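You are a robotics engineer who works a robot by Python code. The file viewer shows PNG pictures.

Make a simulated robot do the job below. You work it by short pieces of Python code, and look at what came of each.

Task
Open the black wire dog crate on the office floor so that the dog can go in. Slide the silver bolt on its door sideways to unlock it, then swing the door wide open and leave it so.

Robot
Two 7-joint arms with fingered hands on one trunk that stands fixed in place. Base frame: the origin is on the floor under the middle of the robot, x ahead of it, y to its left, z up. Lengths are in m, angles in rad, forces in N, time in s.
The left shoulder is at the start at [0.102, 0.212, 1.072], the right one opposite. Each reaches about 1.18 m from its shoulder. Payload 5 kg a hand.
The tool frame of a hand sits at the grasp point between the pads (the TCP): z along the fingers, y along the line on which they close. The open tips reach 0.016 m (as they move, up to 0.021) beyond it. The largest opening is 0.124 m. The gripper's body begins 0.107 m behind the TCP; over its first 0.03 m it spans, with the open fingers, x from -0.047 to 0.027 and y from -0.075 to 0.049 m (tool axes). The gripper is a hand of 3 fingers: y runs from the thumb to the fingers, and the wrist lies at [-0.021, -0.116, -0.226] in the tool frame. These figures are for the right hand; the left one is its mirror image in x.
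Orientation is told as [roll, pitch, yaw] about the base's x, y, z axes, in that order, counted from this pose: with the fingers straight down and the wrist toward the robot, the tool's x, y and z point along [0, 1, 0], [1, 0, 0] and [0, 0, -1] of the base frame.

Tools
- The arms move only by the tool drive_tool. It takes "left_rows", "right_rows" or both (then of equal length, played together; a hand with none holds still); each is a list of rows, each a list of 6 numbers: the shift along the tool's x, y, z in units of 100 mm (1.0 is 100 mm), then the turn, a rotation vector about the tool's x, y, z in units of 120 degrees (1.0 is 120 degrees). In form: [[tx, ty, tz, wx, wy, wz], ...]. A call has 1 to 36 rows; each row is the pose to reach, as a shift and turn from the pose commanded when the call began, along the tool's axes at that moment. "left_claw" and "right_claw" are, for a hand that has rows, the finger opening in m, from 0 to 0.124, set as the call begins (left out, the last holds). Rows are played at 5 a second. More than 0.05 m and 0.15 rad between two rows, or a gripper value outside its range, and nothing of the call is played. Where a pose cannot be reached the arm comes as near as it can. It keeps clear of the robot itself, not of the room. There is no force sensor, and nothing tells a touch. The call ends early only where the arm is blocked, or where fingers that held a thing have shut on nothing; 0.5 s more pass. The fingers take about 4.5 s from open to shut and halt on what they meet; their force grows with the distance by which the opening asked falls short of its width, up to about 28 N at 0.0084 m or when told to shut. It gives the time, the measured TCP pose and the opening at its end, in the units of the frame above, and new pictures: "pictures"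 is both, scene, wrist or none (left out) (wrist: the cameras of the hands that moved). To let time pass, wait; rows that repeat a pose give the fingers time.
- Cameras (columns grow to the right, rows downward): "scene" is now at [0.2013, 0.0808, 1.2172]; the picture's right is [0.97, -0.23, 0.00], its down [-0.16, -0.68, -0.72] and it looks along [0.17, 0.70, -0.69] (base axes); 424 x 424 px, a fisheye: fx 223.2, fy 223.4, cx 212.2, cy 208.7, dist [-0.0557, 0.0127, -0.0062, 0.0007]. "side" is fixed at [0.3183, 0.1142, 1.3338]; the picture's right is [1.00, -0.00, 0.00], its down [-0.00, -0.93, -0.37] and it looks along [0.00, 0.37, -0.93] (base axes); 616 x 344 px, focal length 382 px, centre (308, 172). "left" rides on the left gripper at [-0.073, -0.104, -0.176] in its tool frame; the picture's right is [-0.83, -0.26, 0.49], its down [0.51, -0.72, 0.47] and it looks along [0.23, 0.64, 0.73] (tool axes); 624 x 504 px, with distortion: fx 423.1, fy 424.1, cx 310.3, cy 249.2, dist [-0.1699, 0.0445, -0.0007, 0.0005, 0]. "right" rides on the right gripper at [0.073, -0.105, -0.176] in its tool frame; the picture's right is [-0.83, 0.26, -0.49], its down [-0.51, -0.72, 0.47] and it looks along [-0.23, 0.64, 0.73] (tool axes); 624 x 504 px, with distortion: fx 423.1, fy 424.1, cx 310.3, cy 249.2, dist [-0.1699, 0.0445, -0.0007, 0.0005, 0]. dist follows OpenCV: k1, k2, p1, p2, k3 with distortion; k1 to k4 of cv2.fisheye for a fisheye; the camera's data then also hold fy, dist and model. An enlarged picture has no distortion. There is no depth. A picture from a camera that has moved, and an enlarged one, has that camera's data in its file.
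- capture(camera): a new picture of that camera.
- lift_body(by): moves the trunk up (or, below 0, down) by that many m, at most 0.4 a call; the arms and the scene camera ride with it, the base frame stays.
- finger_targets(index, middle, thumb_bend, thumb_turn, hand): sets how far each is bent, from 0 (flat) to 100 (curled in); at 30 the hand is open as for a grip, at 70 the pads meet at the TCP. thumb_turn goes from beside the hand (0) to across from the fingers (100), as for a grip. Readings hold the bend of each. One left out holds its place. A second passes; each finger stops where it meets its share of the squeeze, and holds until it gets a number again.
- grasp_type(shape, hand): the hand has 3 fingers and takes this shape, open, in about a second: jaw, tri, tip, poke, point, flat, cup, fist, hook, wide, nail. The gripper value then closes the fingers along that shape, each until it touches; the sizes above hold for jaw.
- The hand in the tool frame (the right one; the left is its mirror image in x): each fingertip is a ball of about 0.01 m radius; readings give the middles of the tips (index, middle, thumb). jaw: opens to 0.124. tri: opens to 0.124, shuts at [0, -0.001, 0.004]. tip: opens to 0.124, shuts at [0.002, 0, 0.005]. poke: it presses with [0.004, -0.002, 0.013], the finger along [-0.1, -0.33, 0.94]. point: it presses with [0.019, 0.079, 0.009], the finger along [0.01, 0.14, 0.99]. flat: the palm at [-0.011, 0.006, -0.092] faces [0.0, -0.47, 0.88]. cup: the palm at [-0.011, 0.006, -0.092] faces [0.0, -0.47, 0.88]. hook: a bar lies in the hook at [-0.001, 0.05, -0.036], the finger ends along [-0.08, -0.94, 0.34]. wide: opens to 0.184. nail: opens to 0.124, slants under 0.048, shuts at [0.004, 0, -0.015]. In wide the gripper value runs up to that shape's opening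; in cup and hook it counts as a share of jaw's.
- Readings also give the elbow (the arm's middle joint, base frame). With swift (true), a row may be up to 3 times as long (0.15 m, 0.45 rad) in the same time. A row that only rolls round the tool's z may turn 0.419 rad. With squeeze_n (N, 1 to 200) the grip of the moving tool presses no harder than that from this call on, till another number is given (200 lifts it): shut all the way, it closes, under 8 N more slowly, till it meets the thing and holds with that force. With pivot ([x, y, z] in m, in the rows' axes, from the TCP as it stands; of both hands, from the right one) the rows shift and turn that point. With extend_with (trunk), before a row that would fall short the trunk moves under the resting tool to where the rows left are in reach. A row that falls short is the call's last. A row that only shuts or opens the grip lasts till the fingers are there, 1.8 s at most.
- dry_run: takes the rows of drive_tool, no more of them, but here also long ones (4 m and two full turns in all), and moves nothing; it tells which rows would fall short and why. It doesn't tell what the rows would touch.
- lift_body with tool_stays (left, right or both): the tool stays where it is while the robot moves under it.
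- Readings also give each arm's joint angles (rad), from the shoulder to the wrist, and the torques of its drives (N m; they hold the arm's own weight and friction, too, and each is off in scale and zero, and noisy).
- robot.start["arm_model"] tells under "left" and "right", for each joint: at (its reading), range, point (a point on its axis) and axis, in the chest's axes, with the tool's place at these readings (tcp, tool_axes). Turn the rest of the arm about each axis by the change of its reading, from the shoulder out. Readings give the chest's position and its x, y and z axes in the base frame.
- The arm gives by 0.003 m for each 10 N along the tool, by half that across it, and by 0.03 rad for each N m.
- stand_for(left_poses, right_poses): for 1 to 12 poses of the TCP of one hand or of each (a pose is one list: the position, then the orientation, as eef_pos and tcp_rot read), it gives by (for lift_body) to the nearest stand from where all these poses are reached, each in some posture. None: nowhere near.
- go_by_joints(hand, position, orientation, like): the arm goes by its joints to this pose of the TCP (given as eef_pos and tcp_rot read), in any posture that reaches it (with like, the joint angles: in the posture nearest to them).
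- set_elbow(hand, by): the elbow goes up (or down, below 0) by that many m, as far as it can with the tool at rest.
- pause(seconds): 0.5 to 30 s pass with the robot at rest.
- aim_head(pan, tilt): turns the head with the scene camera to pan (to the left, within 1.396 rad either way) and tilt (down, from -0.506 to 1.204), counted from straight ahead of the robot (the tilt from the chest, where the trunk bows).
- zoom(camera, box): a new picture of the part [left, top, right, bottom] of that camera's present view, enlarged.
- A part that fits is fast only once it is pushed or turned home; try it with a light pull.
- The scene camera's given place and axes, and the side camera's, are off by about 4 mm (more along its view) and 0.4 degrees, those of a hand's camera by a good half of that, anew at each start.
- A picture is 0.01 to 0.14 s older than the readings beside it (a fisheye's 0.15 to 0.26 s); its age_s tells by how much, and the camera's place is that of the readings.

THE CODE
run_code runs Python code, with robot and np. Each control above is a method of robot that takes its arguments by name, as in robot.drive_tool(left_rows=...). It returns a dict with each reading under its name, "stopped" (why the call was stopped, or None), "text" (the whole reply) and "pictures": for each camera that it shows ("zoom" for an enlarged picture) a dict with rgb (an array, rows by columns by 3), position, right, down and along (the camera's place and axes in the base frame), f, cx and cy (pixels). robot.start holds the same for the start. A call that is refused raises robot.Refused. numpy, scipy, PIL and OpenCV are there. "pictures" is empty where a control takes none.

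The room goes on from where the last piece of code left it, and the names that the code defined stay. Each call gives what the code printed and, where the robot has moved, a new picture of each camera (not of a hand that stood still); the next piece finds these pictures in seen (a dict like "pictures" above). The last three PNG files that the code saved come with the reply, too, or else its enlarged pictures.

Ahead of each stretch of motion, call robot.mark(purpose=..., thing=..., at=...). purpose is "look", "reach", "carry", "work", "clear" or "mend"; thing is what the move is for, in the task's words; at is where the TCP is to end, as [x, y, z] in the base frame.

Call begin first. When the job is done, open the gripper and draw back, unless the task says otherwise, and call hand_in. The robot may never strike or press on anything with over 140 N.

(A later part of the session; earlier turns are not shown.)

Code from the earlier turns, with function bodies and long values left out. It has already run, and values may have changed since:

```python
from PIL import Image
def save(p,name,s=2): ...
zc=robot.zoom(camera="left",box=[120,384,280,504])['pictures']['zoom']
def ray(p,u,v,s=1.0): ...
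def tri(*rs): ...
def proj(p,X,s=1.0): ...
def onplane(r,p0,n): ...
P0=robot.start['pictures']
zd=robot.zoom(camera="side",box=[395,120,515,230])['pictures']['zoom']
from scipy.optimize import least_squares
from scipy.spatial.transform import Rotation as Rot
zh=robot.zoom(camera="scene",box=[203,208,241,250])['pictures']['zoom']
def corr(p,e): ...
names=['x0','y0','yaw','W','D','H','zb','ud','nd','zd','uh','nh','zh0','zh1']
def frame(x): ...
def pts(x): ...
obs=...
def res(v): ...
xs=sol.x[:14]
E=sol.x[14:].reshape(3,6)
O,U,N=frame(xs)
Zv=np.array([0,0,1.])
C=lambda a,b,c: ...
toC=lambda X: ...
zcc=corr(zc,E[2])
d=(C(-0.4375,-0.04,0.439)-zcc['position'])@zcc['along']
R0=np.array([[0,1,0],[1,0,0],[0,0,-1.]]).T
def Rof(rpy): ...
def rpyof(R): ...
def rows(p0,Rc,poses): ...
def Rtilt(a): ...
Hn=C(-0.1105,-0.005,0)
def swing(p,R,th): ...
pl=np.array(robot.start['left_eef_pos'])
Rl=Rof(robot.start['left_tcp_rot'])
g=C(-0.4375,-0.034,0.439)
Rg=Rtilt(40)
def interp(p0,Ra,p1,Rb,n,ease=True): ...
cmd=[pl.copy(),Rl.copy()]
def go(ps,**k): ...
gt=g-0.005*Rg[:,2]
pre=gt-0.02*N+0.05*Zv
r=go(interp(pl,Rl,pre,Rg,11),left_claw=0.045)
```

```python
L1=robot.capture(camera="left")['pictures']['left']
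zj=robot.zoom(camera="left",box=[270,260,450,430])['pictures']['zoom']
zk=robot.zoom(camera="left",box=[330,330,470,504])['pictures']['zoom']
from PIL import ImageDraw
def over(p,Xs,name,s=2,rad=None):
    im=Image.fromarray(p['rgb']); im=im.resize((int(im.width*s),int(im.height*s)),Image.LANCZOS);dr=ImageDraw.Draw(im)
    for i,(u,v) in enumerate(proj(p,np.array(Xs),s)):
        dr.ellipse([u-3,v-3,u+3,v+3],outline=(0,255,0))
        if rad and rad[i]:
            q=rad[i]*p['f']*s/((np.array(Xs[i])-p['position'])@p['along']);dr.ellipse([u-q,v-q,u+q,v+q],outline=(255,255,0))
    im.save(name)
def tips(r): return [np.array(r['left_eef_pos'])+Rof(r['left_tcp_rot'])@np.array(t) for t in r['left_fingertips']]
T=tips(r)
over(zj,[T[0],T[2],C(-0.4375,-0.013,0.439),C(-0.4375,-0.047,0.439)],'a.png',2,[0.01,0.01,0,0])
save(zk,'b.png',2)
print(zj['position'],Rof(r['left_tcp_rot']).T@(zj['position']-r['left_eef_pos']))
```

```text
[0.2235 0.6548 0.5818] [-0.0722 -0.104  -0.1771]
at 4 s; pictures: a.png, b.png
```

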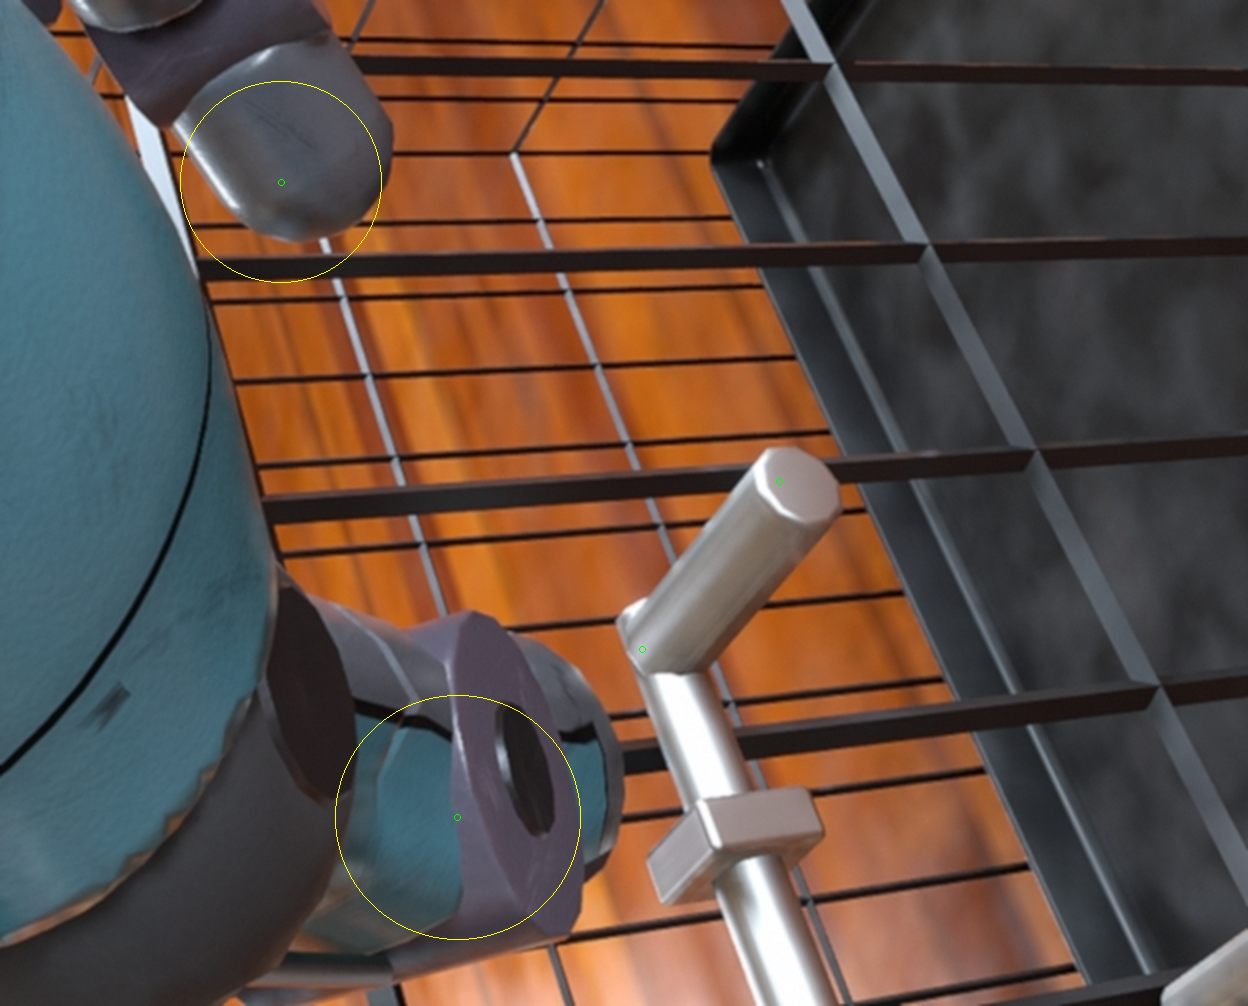

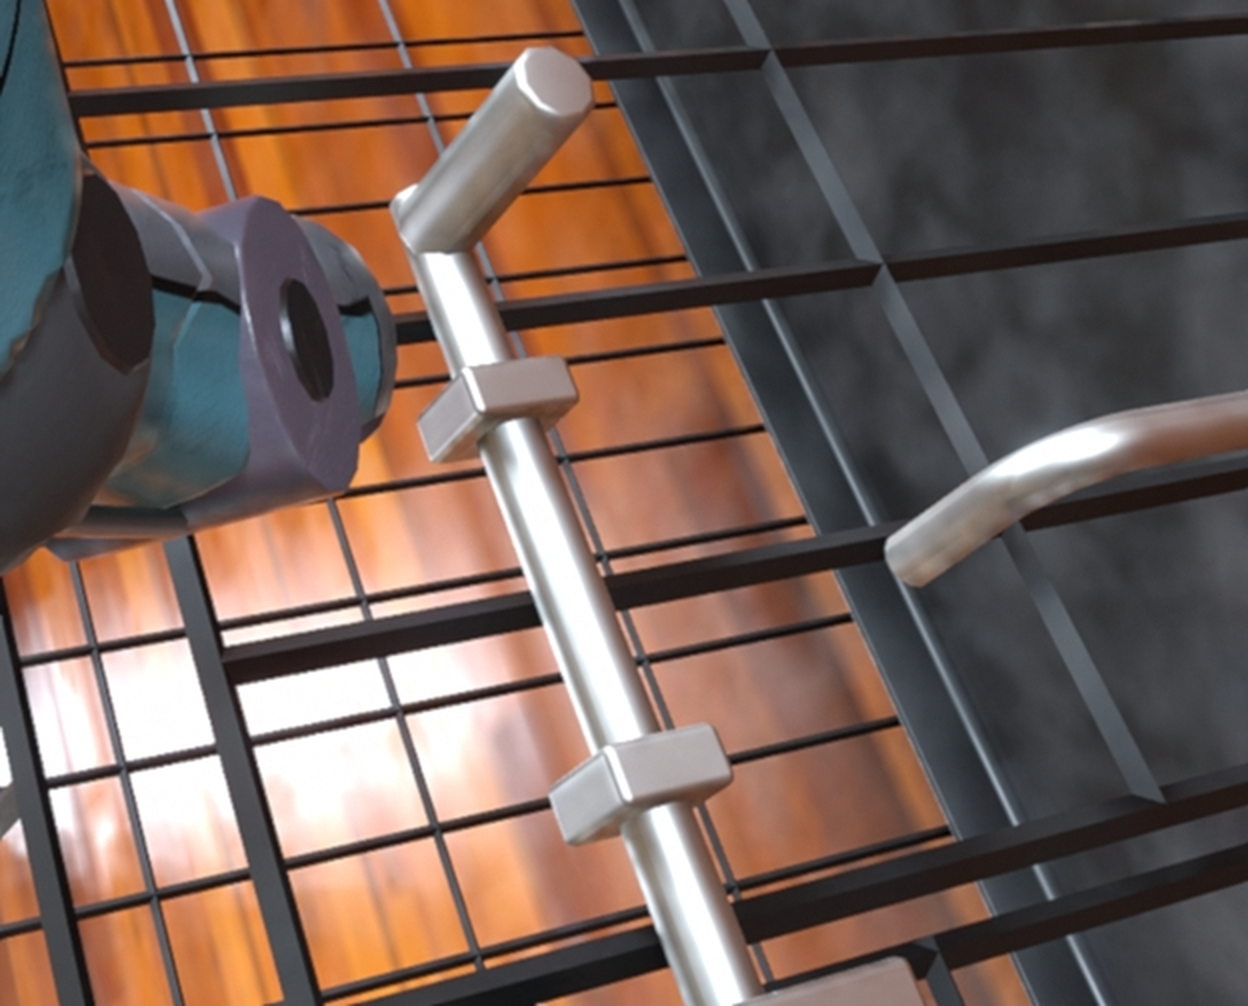

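```python
zl=robot.zoom(camera="left",box=[190,50,340,160])['pictures']['zoom']
zm=robot.zoom(camera="left",box=[380,90,520,200])['pictures']['zoom']
zn=robot.zoom(camera="side",box=[310,55,390,120])['pictures']['zoom']
save(zl,'a.png',2);save(zm,'b.png',2);over(corr(zn,E[1]),[T[0],T[2],C(-0.4375,-0.013,0.439),C(-0.4375,-0.047,0.439)],'c.png',2,[0.01,0.01,0,0])
print('tip',[toC(t) if i==0 else t for i,t in enumerate(tri(ray(zc,667,681,1.5),ray(zj,798,485,2)))])
```

```text
tip [array([-0.4372, -0.0457,  0.4357]), [0.0002, 0.0002]]
at 4 s; pictures: a.png, b.png, c.png
```

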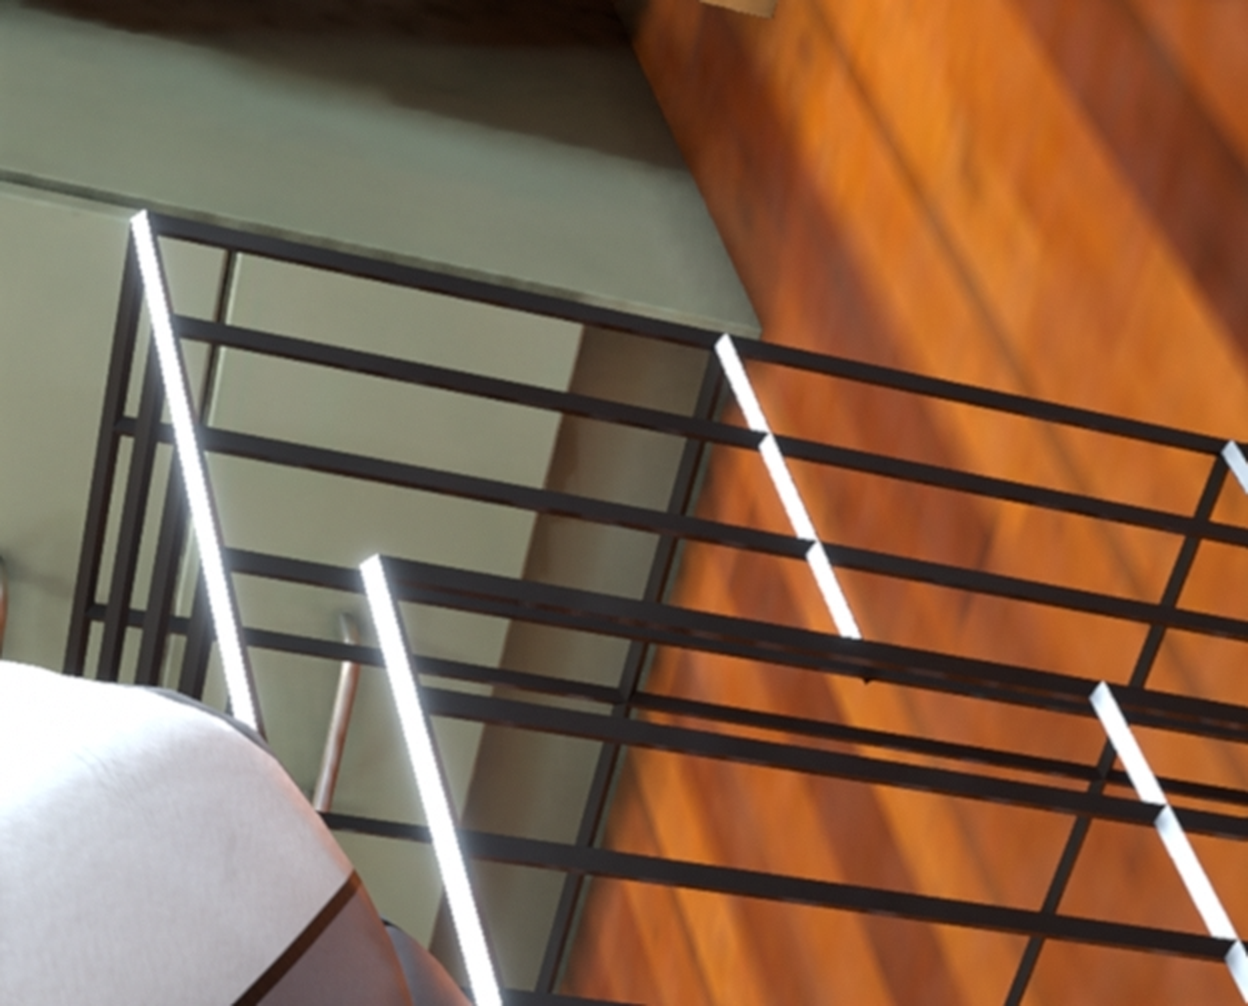

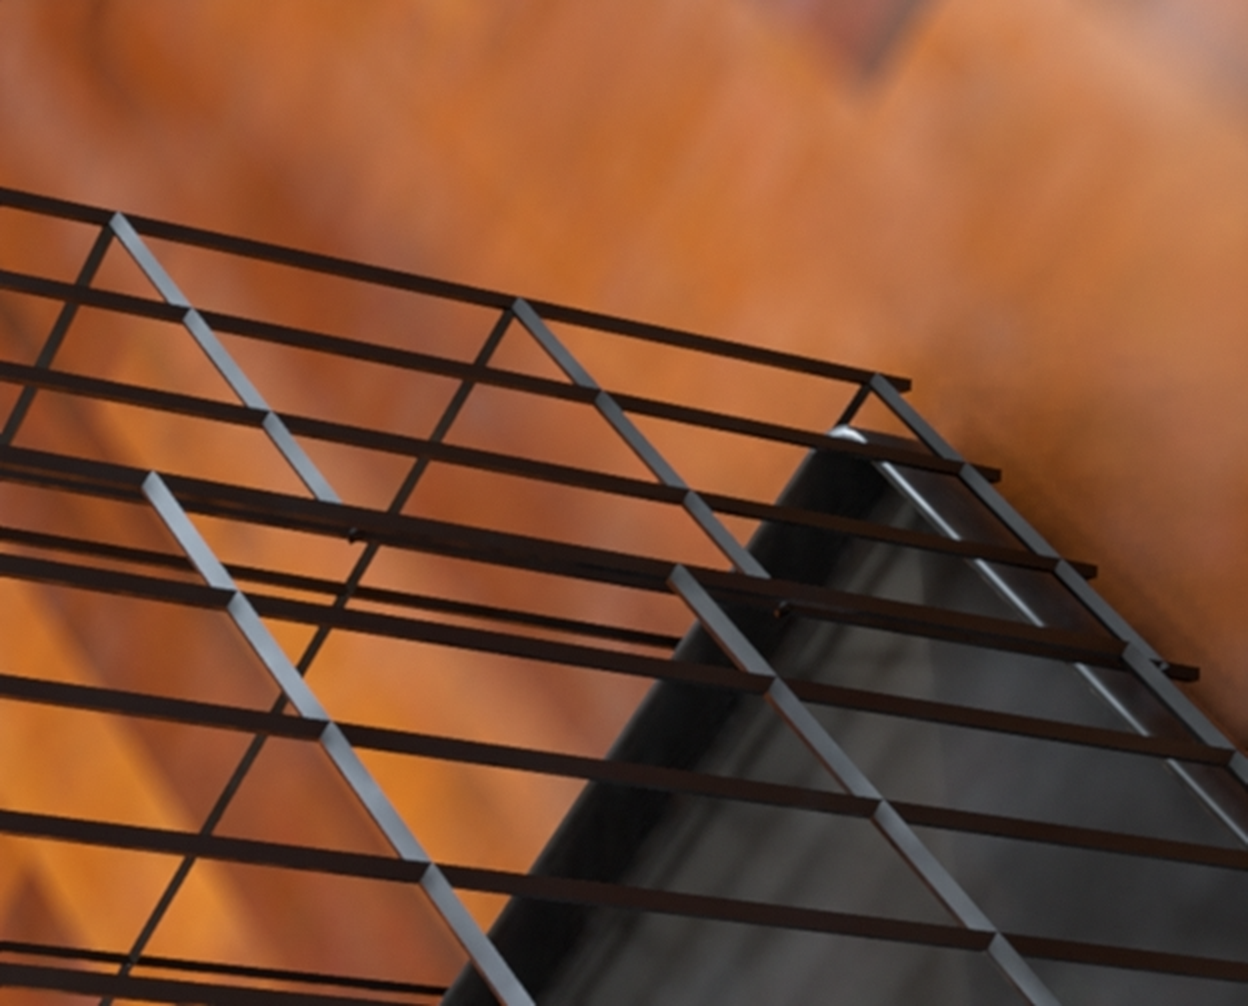

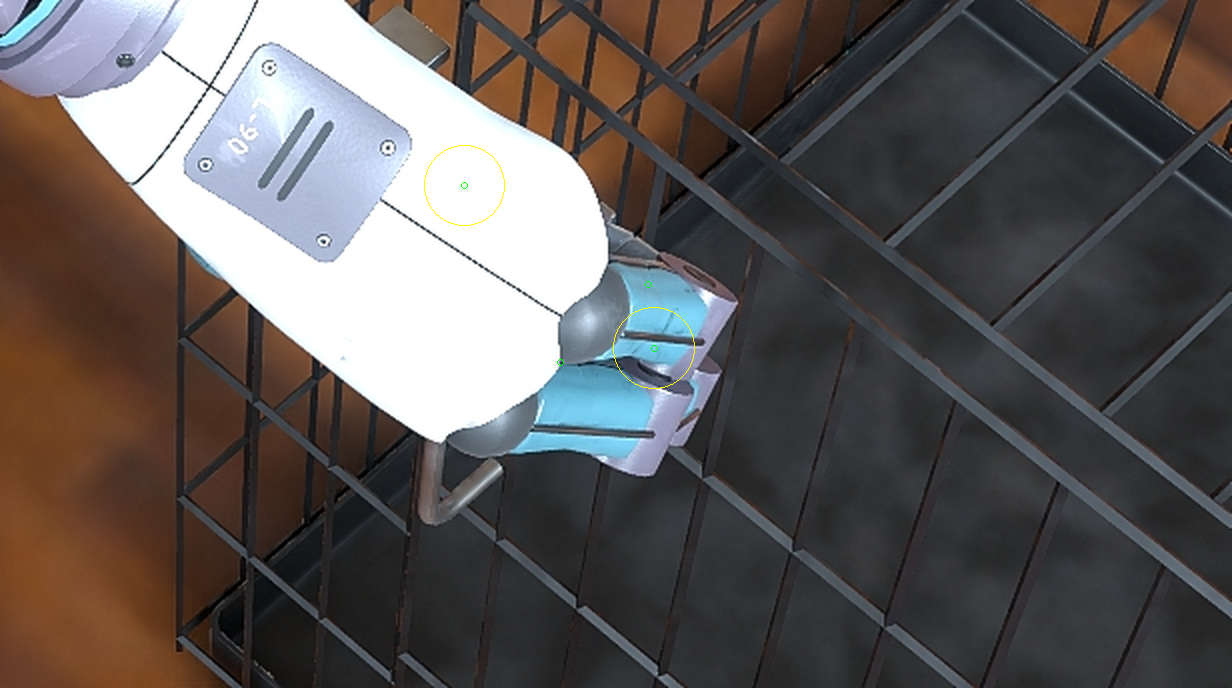

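```python
def corrc(p,e):
    B=np.stack([p['right'],p['down'],p['along']],1);return corr(p,np.r_[B@e[:3],B@e[3:]])
obs2=obs+[('FRT',2,zl,140,220,2),('DTR',2,zl,374,568,2),('FRB',2,zm,875,380,2),('K',2,zc,667,681,1.5),('K',2,zj,798,485,2),
('W1',2,zc,824,432,1.5),('W1',2,zj,1031,458,2),('W2',2,zc,749,608,1.5),('W2',2,zj,1155,694,2),('FLB',1,zn,180,640,2),('F0',2,zm,910,386,2),('F0',1,zd,481,657,2),('W1',1,zn,707,479,2)]
def res2(v):
    x=v[:14];E=v[14:32].reshape(3,6);P=pts(x);r=[];O,u,n=frame(x);w=v[32:]
    P['K']=O+w[0]*u+w[1]*n+w[2]*Zv;P['W1']=O+w[3]*u+x[8]*n+w[5]*Zv;P['W2']=O+w[4]*u+x[8]*n+w[5]*Zv;P['F0']=O
    for k,c,p,a,b,s in obs2:
        o,d=ray(corrc(p,E[c]),a,b,s);X=P[k]-o
        sig=max(0.001,0.8/p['f']) if k[0]!='H' else 0.002
        r+=list(np.cross(X/np.linalg.norm(X),d)/sig)
    o,d=ray(corrc(zj,E[2]),298,150,2);r+=list(np.cross(T[0]-o,d)/0.002)
    for c,k in enumerate((1,1,0.6)):
        r+=list(E[c,:3]/(0.003*k))+list(E[c,3:]/(0.005*k))
    return np.array(r)
sol=least_squares(res2,np.r_[xs,np.zeros(18),-0.437,-0.046,0.437,-0.413,-0.446,0.366])
sd=np.sqrt(np.diag(np.linalg.inv(sol.jac.T@sol.jac)))
x2=sol.x[:14];E2=sol.x[14:32].reshape(3,6);w=sol.x[32:]
for a,b,c in zip(names,x2,sd):print(a,round(b,4),round(c,4))
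print(E2,w,sd[32:],sol.cost)
O2,U2,N2=frame(x2);K=O2+w[0]*U2+w[1]*N2+w[2]*Zv;print(K,toC(K))
```

```text
x0 0.7673 0.0009
y0 0.4328 0.0006
yaw -0.7841 0.0021
W 0.6232 0.0017
D 0.4432 0.0018
H 0.4969 0.0009
zb 0.011 0.0014
ud -0.1112 0.0007
nd -0.0057 0.0007
zd 0.4763 0.0009
uh -0.4802 0.0062
nh -0.0427 0.0094
zh0 0.3106 0.0165
zh1 0.3901 0.0151
[[-0.0008 -0.0007 -0.0006  0.0013 -0.0005 -0.0002]
 [-0.0009  0.0017 -0.0032 -0.0014  0.0029  0.0029]
 [-0.0002 -0.0004  0.0015 -0.0035 -0.0018  0.0046]] [-0.4388 -0.0469  0.4373 -0.414  -0.4472  0.3662] [0.0009 0.0009 0.0012 0.0008 0.0009 0.0012] 10.867647764873869
[0.4236 0.7095 0.4373] [-0.4375 -0.0453  0.4373]
at 4 s; pictures: none, as the robot has not moved
```

```python
xs=x2;O,U,N=frame(xs);Hn=C(xs[7],xs[8],0);Rg=Rtilt(40)
g=K+0.012*N
gt=g-Rg@np.array([-0.001,-0.001,0.004])
robot.mark(purpose="reach",thing="silver bolt on the crate door",at=[float(v) for v in gt])
r=go(interp(cmd[0],cmd[1],gt,Rg,5),left_claw=0.034)
T=tips(r);print([toC(t) for t in T],toC(g))
zo=robot.zoom(camera="left",box=[240,260,420,430])['pictures']['zoom']
over(corrc(zo,E2[2]),[T[0],T[2],K,g],'a.png',2,[0.01,0.01,0,0])
```

```text
clock: 5.1
left_eef_pos: [0.4319, 0.715, 0.4415]
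left_tcp_rot: [0.696, -0.003, -0.786]
left_opening: 0.0328
left_shape: tip
left_bend: [57.0, 93.0, 59.0, 100.0]
left_fingertips: [[-0.0005, 0.0269, 0.006], [0.0124, -0.0039, -0.0569], [-0.0003, -0.0273, 0.0045]]
left_joint angles: [-0.173, 0.803, 0.445, 1.63, 1.834, -0.387, -1.986]
left_joint torques: [-3.67, 23.89, 15.38, 8.44, 0.62, 0.75, 0.04]
left_elbow: [-0.1104, 0.5657, 0.829]
right_eef_pos: [0.7849, 0.1281, 0.5723]
right_tcp_rot: [-0.001, 0.0, 0.001]
right_opening: 0.1238
right_shape: jaw
right_bend: [30.0, 30.0, 30.0, 97.0]
right_fingertips: [[0.009, 0.0703, 0.004], [-0.016, 0.073, 0.0048], [-0.0004, -0.0715, 0.0015]]
right_joint angles: [1.724, 0.274, -1.522, 1.557, -2.679, 1.332, -1.742]
right_joint torques: [38.0, -1.87, 14.79, 2.93, -1.46, -0.15, 0.3]
right_elbow: [0.5191, -0.3064, 0.8514]
left joints allow a turn about the tool's z of: [3.491, -2.269]
trunk travel left (down, up): [-0.261, 0.303]
chest position: [0.0853, 0.001, 1.0847]
chest axes: [[0.8006, -0.0001, -0.5992], [0.0, 1.0, -0.0002], [0.5992, 0.0001, 0.8006]]
head pan, tilt: [1.335, 0.768]
stopped None cmd [0.4315 0.716  0.441 ] [ 0.6981  0.     -0.7841]
[array([-0.4099, -0.0337,  0.4367]), array([-0.4409, -0.064 ,  0.4931]), array([-0.4641, -0.0344,  0.4378])] [-0.4388 -0.0349  0.4373]
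at 5 s; pictures: scene, left, side, a.png
```

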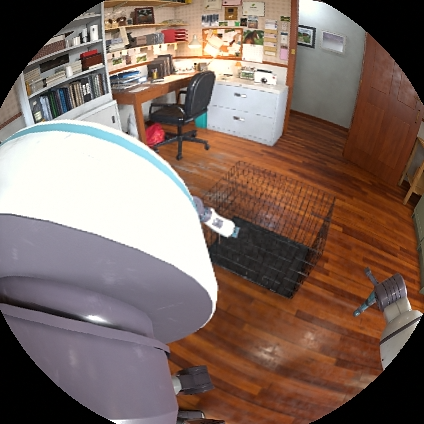

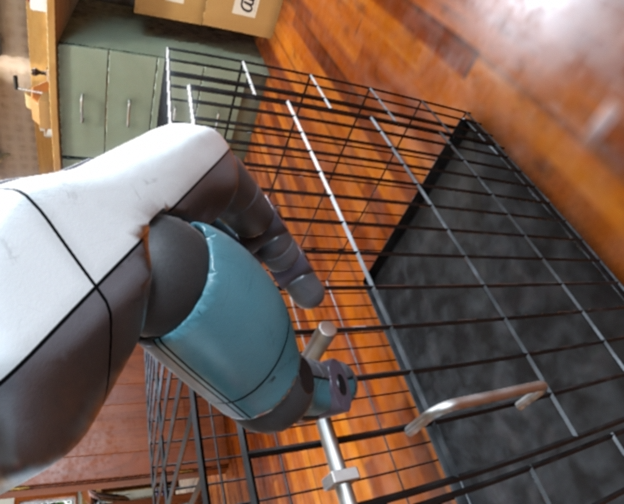

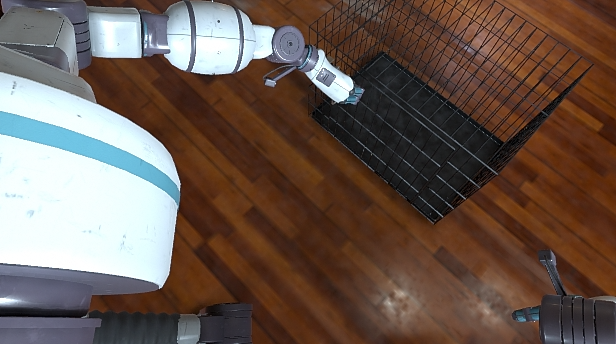

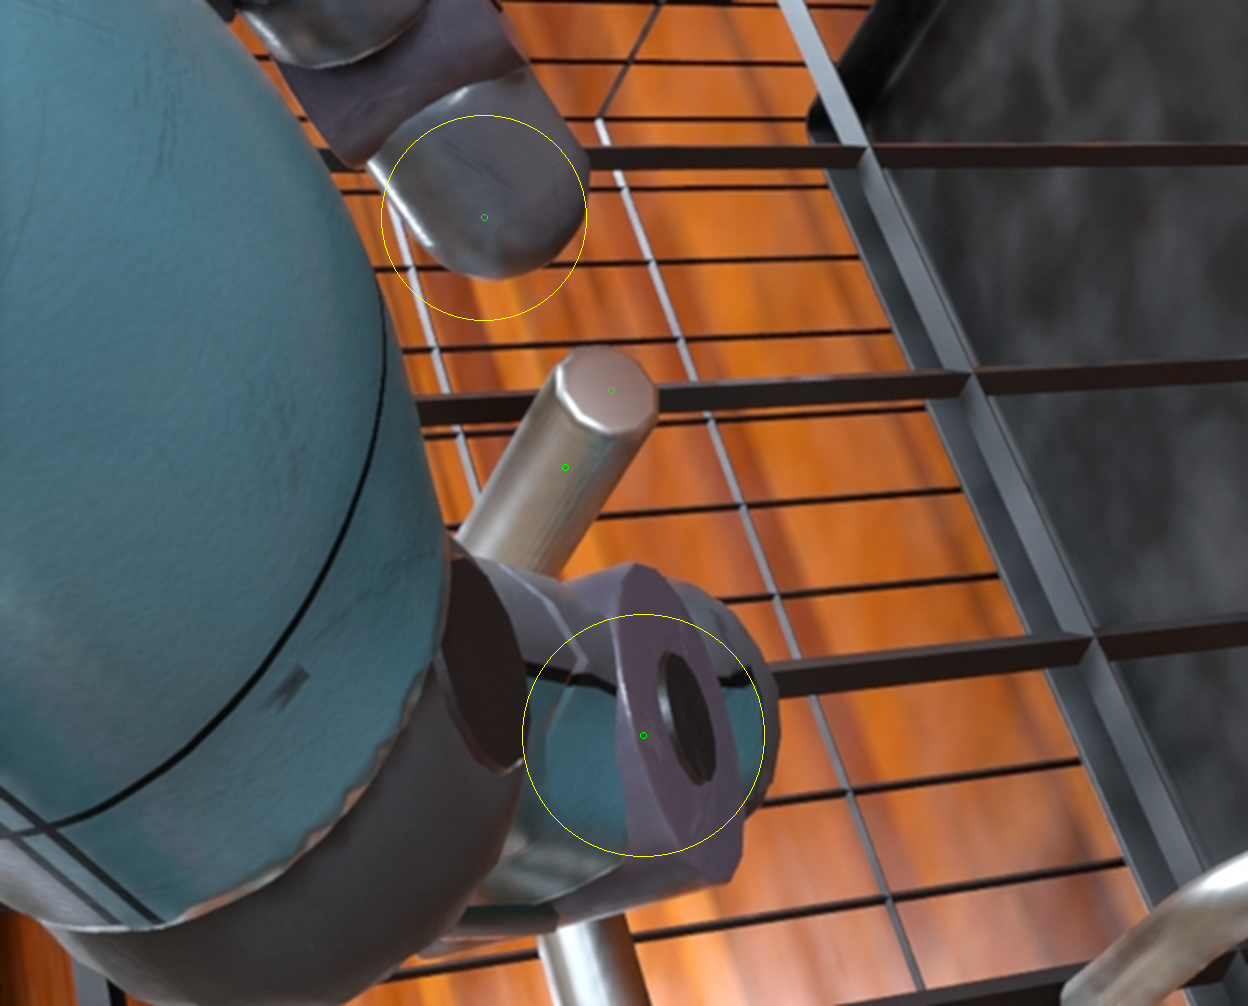

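```python
r=go([(cmd[0],cmd[1])],left_claw=0.0,squeeze_n=20)
T=tips(r);print([toC(t) for t in T],toC(g))
zo=robot.zoom(camera="left",box=[240,260,420,430])['pictures']['zoom']
over(corrc(zo,E2[2]),[T[0],T[2],K,g],'a.png',2,[0.01,0.01,0,0])
zp=robot.zoom(camera="scene",box=[200,205,250,255])['pictures']['zoom'];save(zp,'b.png',2)
for a in[(337,327),(403,352)]:print('keeper',toC(onplane(ray(corrc(zh,E2[0]),*a,2.5),C(0,-0.026,0),N)))
```

```text
clock: 6.9
left_eef_pos: [0.4317, 0.7152, 0.4414]
left_tcp_rot: [0.695, -0.002, -0.783]
left_opening: 0.0039
left_shape: tip
left_bend: [70.0, 98.0, 66.0, 100.0]
left_fingertips: [[-0.0055, 0.0069, 0.0047], [0.0131, -0.0048, -0.0664], [-0.0012, -0.0165, 0.0022]]
left_joint angles: [-0.173, 0.803, 0.445, 1.63, 1.834, -0.386, -1.984]
left_joint torques: [-2.85, 23.77, 16.46, 9.62, 0.93, 0.61, -0.12]
left_elbow: [-0.1104, 0.5657, 0.829]
right_eef_pos: [0.785, 0.128, 0.5727]
right_tcp_rot: [-0.001, 0.0, 0.001]
right_opening: 0.1238
right_shape: jaw
right_bend: [30.0, 30.0, 30.0, 97.0]
right_fingertips: [[0.009, 0.0703, 0.004], [-0.016, 0.073, 0.0048], [-0.0004, -0.0715, 0.0015]]
right_joint angles: [1.724, 0.274, -1.522, 1.557, -2.679, 1.332, -1.742]
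right_joint torques: [37.95, -1.43, 14.7, 3.73, -1.54, -0.02, 0.43]
right_elbow: [0.5191, -0.3064, 0.8514]
left joints allow a turn about the tool's z of: [3.491, -2.269]
trunk travel left (down, up): [-0.261, 0.303]
chest position: [0.0851, 0.001, 1.0848]
chest axes: [[0.8007, -0.0001, -0.599], [0.0, 1.0, -0.0002], [0.599, 0.0001, 0.8007]]
head pan, tilt: [1.335, 0.768]
stopped None cmd [0.4315 0.716  0.441 ] [ 0.6981  0.     -0.7841]
[array([-0.4302, -0.0383,  0.4343]), array([-0.442 , -0.0695,  0.5008]), array([-0.4536, -0.0366,  0.4389])] [-0.4388 -0.0349  0.4373]
keeper [-0.5399 -0.026   0.4506]
keeper [-0.5193 -0.026   0.4523]
at 7 s; pictures: scene, left, side, a.png, b.png
```

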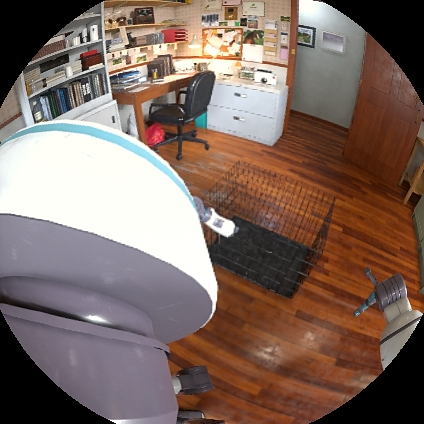

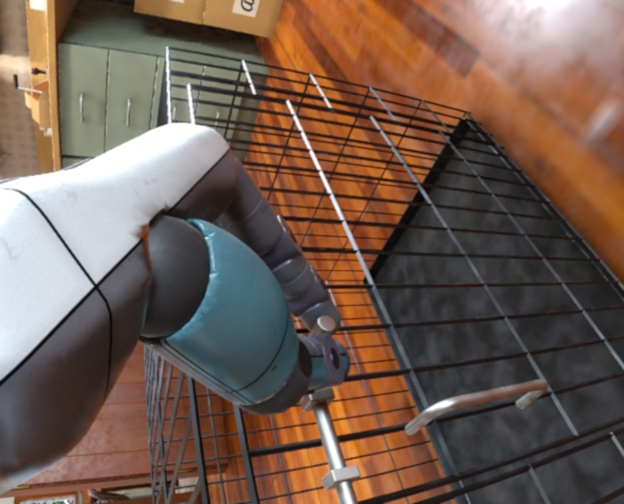

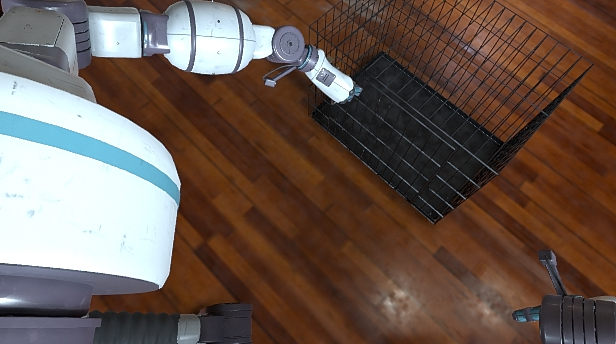

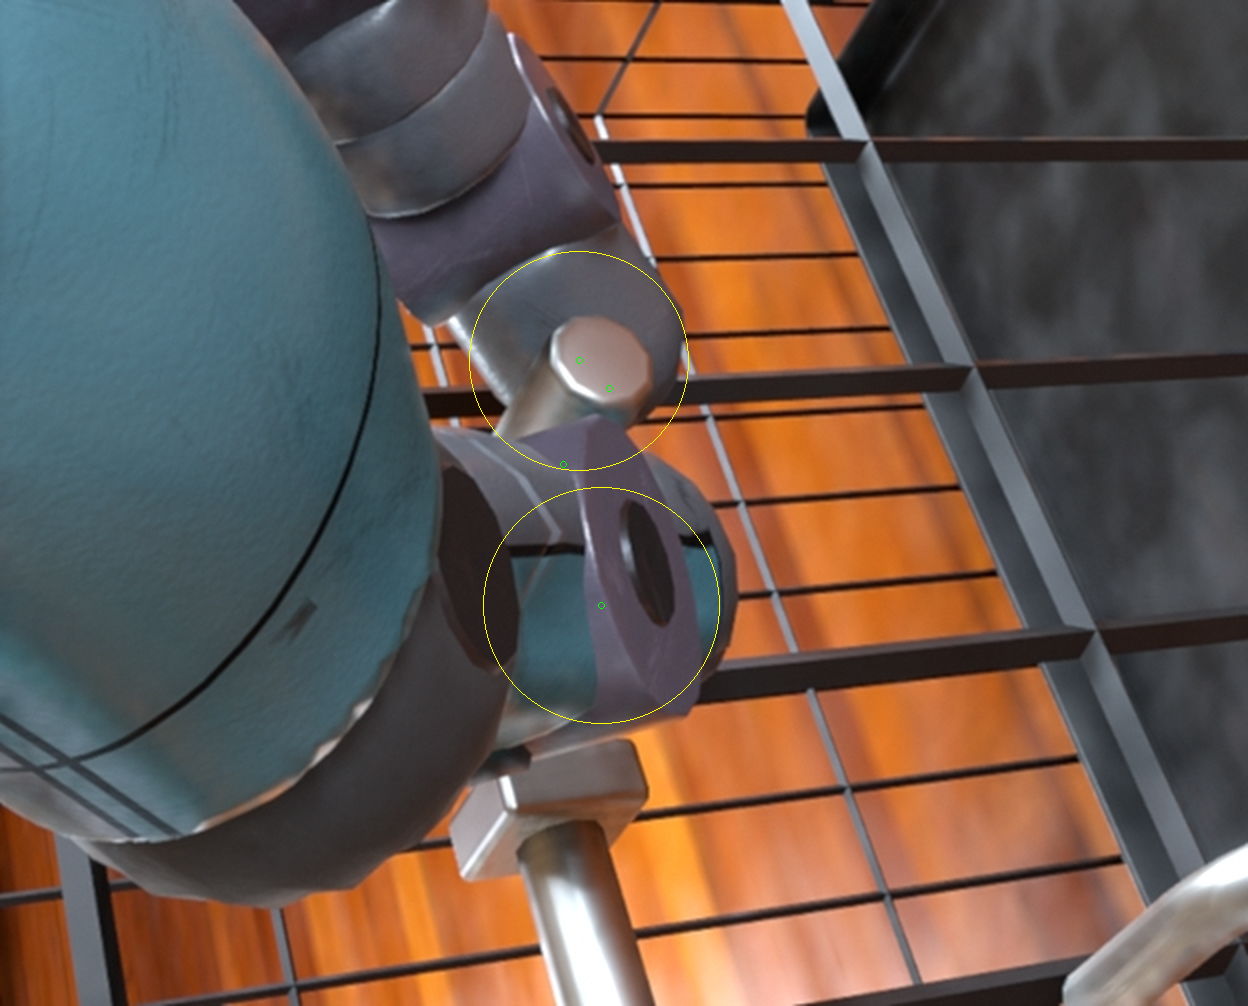

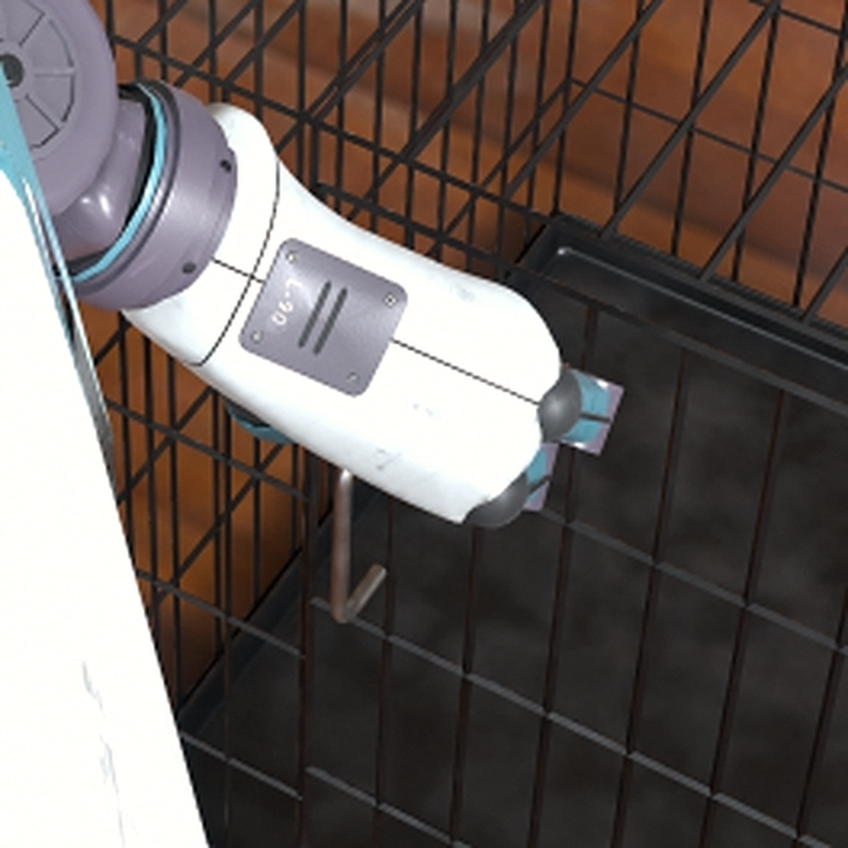

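```python
p1=cmd[0]+0.028*U
robot.mark(purpose="work",thing="silver bolt on the crate door",at=[float(v) for v in p1])
r=go(interp(cmd[0],cmd[1],p1,Rg,6))
T=tips(r);print([toC(t) for t in T],toC(g))
zq=robot.zoom(camera="left",box=[220,280,480,504])['pictures']['zoom']
over(corrc(zq,E2[2]),[T[0],T[2],K+0.031*U,C(-0.519,-0.014,0.437),C(-0.54,-0.014,0.437)],'a.png',2,[0.01,0.01,0,0,0])
zp=robot.zoom(camera="scene",box=[200,205,250,255])['pictures']['zoom'];save(zp,'b.png',2)
```

```text
clock: 8.5
left_eef_pos: [0.4527, 0.6958, 0.4414]
left_tcp_rot: [0.695, -0.002, -0.783]
left_opening: 0.0039
left_shape: tip
left_bend: [70.0, 100.0, 66.0, 100.0]
left_fingertips: [[-0.0055, 0.0069, 0.0047], [0.013, -0.0016, -0.0713], [-0.0011, -0.0145, 0.0029]]
left_joint angles: [-0.166, 0.852, 0.379, 1.658, 1.77, -0.312, -1.874]
left_joint torques: [-1.35, 23.28, 15.38, 8.54, 0.72, 0.54, -0.06]
left_elbow: [-0.0953, 0.5804, 0.839]
right_eef_pos: [0.7849, 0.128, 0.5727]
right_tcp_rot: [-0.001, 0.0, 0.001]
right_opening: 0.1238
right_shape: jaw
right_bend: [30.0, 30.0, 30.0, 97.0]
right_fingertips: [[0.009, 0.0703, 0.004], [-0.016, 0.073, 0.0048], [-0.0004, -0.0715, 0.0015]]
right_joint angles: [1.724, 0.274, -1.522, 1.557, -2.679, 1.332, -1.742]
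right_joint torques: [38.7, -1.13, 14.41, 3.23, -1.32, -0.04, 0.21]
right_elbow: [0.5191, -0.3064, 0.8514]
left joints allow a turn about the tool's z of: [3.491, -2.443]
trunk travel left (down, up): [-0.261, 0.303]
chest position: [0.0851, 0.0009, 1.0848]
chest axes: [[0.8007, 0.0, -0.599], [0.0, 1.0, -0.0001], [0.599, 0.0001, 0.8007]]
head pan, tilt: [1.335, 0.768]
stopped None cmd [0.4513 0.6962 0.441 ] [ 0.6981  0.     -0.7841]
[array([-0.4016, -0.0372,  0.4343]), array([-0.4102, -0.0717,  0.5045]), array([-0.423 , -0.035 ,  0.4384])] [-0.4388 -0.0349  0.4373]
at 9 s; pictures: scene, left, side, a.png, b.png
```

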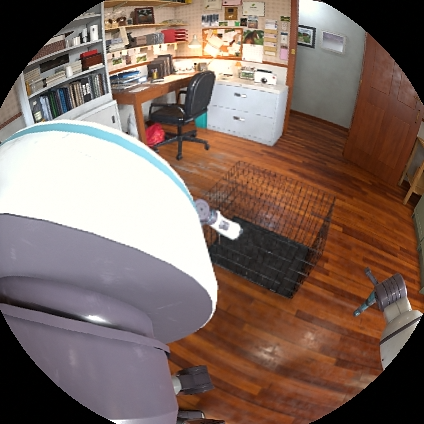

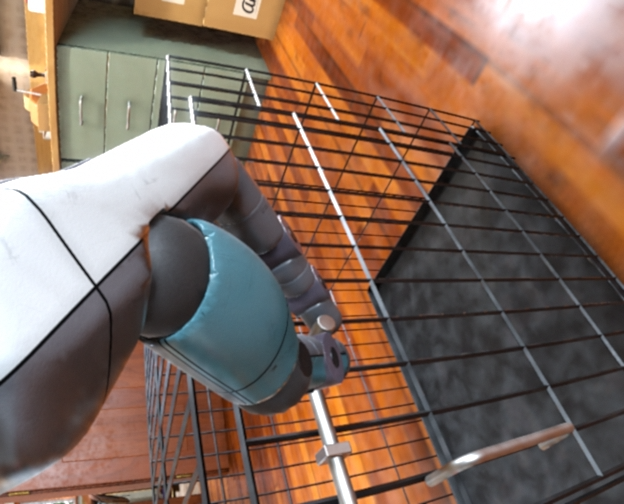

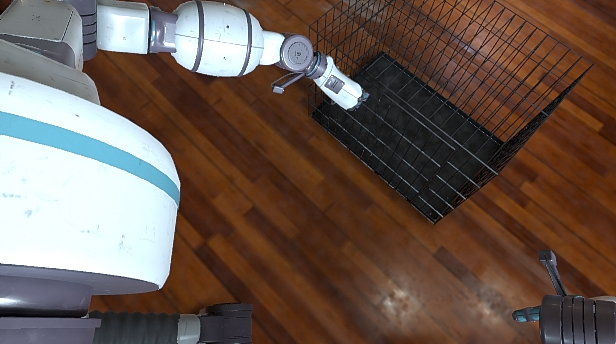

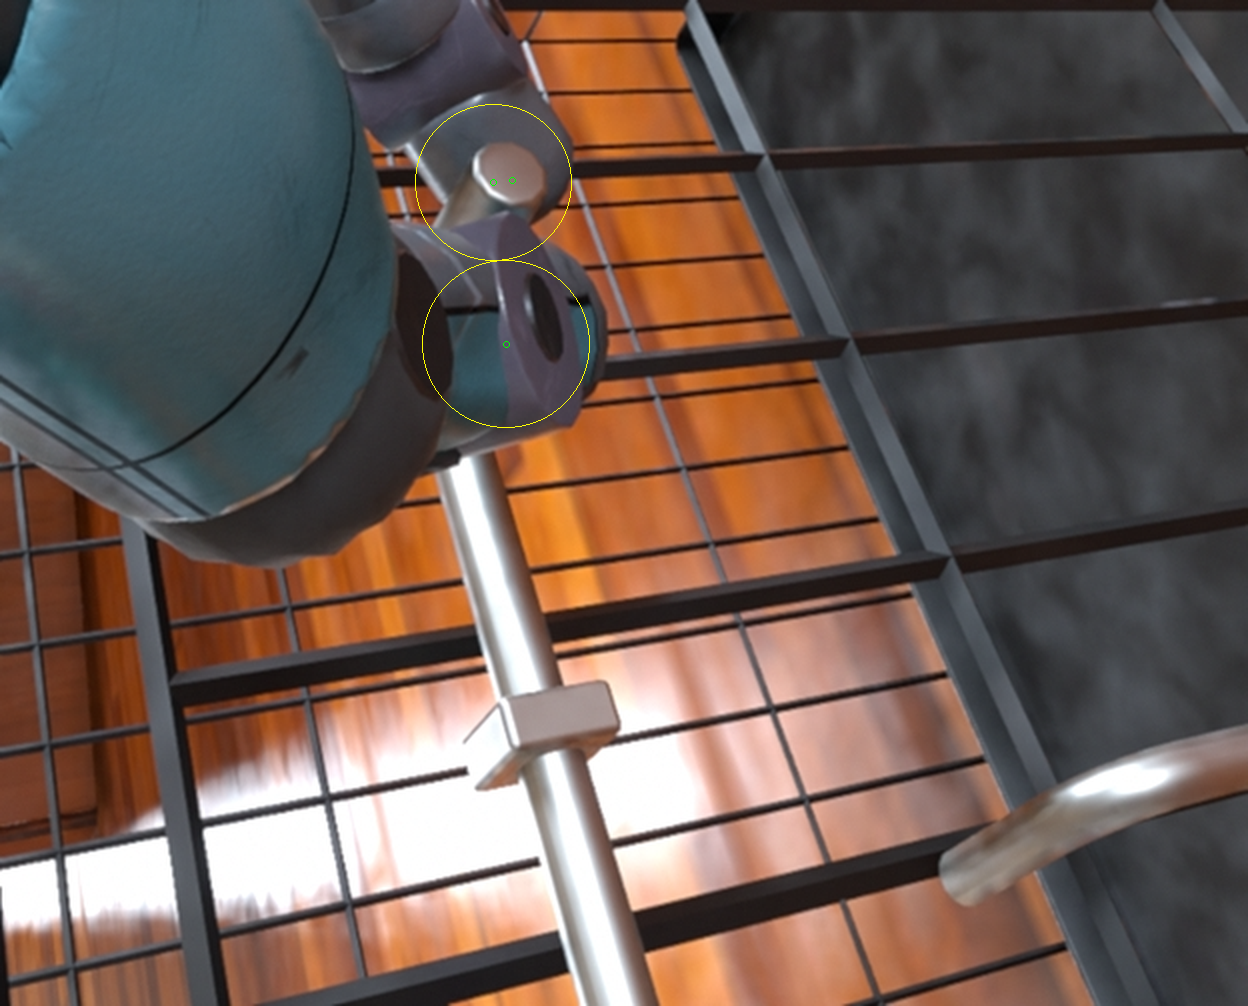

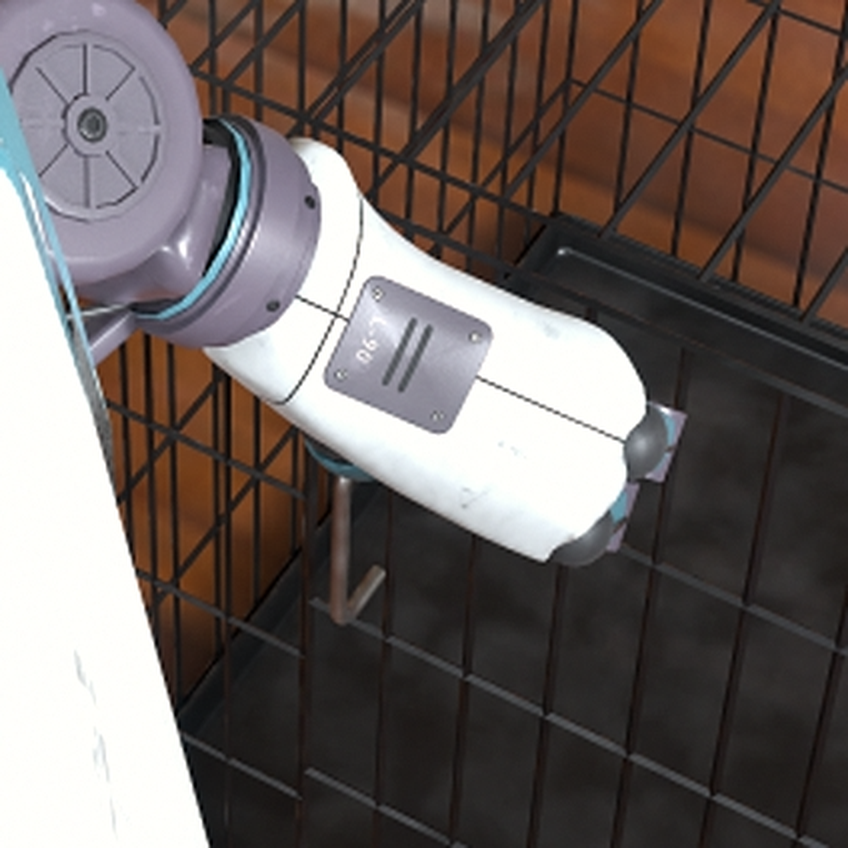

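```python
zr=robot.zoom(camera="side",box=[305,40,375,100])['pictures']['zoom'];over(corrc(zr,E2[1]),[C(-0.519,-0.014,0.437),C(-0.54,-0.014,0.437)],'a.png',2)
pS,RS=cmd[0].copy(),cmd[1].copy()
pr=np.array(robot.start['right_eef_pos']);Rr=Rof(robot.start['right_tcp_rot'])
for end in (100,105,110):
    pe,Re=swing(pS,RS,end)
    ps=[swing(pS,RS,t) for t in np.linspace(0,end,15)[1:]]+[(pe-0.04*Re[:,2],Re),(pe-0.08*Re[:,2]+0.01*Zv,Re),(pe-0.11*Re[:,2]+0.04*Zv,Re)]
    print(end,robot.dry_run(left_rows=rows(pS,RS,ps))['text'])
    pr1=pr+np.array([0,-0.33,0.03])
    rp=interp(pr,Rr,pr1,Rr,12)+[(pr1,Rr)]*(len(ps)-12)
    print(end,'both',robot.dry_run(left_rows=rows(pS,RS,ps),right_rows=rows(pr,Rr,rp))['text'])
for nm,a in dict(cab_corner=(357,126),box=(440,120),cab2=(531,453)).items(): print(nm,onplane(ray(P0['right'],*a),[0,0,0],Zv))
```

```text
100 left hand would fall short: row 17 (row 17: the arm would meet the other arm; short by 0.04 m and 0.0 rad; the last pose is in reach with the trunk moved by 0.05 m; with extend_with the robot looks for a place from which the rows are in reach)
left fingertips at the last pose, as now bent (base frame): [[0.601, 0.209, 0.559], [0.625, 0.182, 0.629], [0.587, 0.192, 0.563]]
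100 both every row is in reach
left fingertips at the last pose, as now bent (base frame): [[0.601, 0.209, 0.559], [0.625, 0.182, 0.629], [0.587, 0.192, 0.563]]
right fingertips at the last pose, as now bent (base frame): [[0.856, -0.194, 0.599], [0.857, -0.219, 0.598], [0.713, -0.203, 0.6]]
105 left hand would fall short: row 17 (row 17: the arm would meet the other arm; short by 0.042 m and 0.0 rad; the last pose is in reach with the trunk moved by 0.05 m; with extend_with the robot looks for a place from which the rows are in reach)
left fingertips at the last pose, as now bent (base frame): [[0.627, 0.203, 0.559], [0.653, 0.178, 0.628], [0.615, 0.185, 0.563]]
105 both every row is in reach
left fingertips at the last pose, as now bent (base frame): [[0.627, 0.203, 0.559], [0.653, 0.178, 0.628], [0.615, 0.185, 0.563]]
right fingertips at the last pose, as now bent (base frame): [[0.856, -0.194, 0.599], [0.857, -0.219, 0.598], [0.713, -0.203, 0.6]]
110 left hand would fall short: row 16, 17 (row 16: the arm would meet the other arm; short by 0.02 m and 0.0 rad; the last pose is in reach with the trunk moved by 0.05 m; with extend_with the robot looks for a place from which the rows are in reach)
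left fingertips at the last pose, as now bent (base frame): [[0.654, 0.199, 0.559], [0.682, 0.177, 0.628], [0.643, 0.18, 0.563]]
110 both every row is in reach
left fingertips at the last pose, as now bent (base frame): [[0.654, 0.199, 0.559], [0.682, 0.177, 0.628], [0.643, 0.18, 0.563]]
right fingertips at the last pose, as now bent (base frame): [[0.856, -0.194, 0.599], [0.857, -0.219, 0.598], [0.713, -0.203, 0.6]]
cab_corner [ 1.9128 -0.0436  0.    ]
box [ 2.3479 -0.3867 -0.    ]
cab2 [ 1.1197 -0.8423  0.    ]
at 9 s; pictures: scene, side, a.png
```

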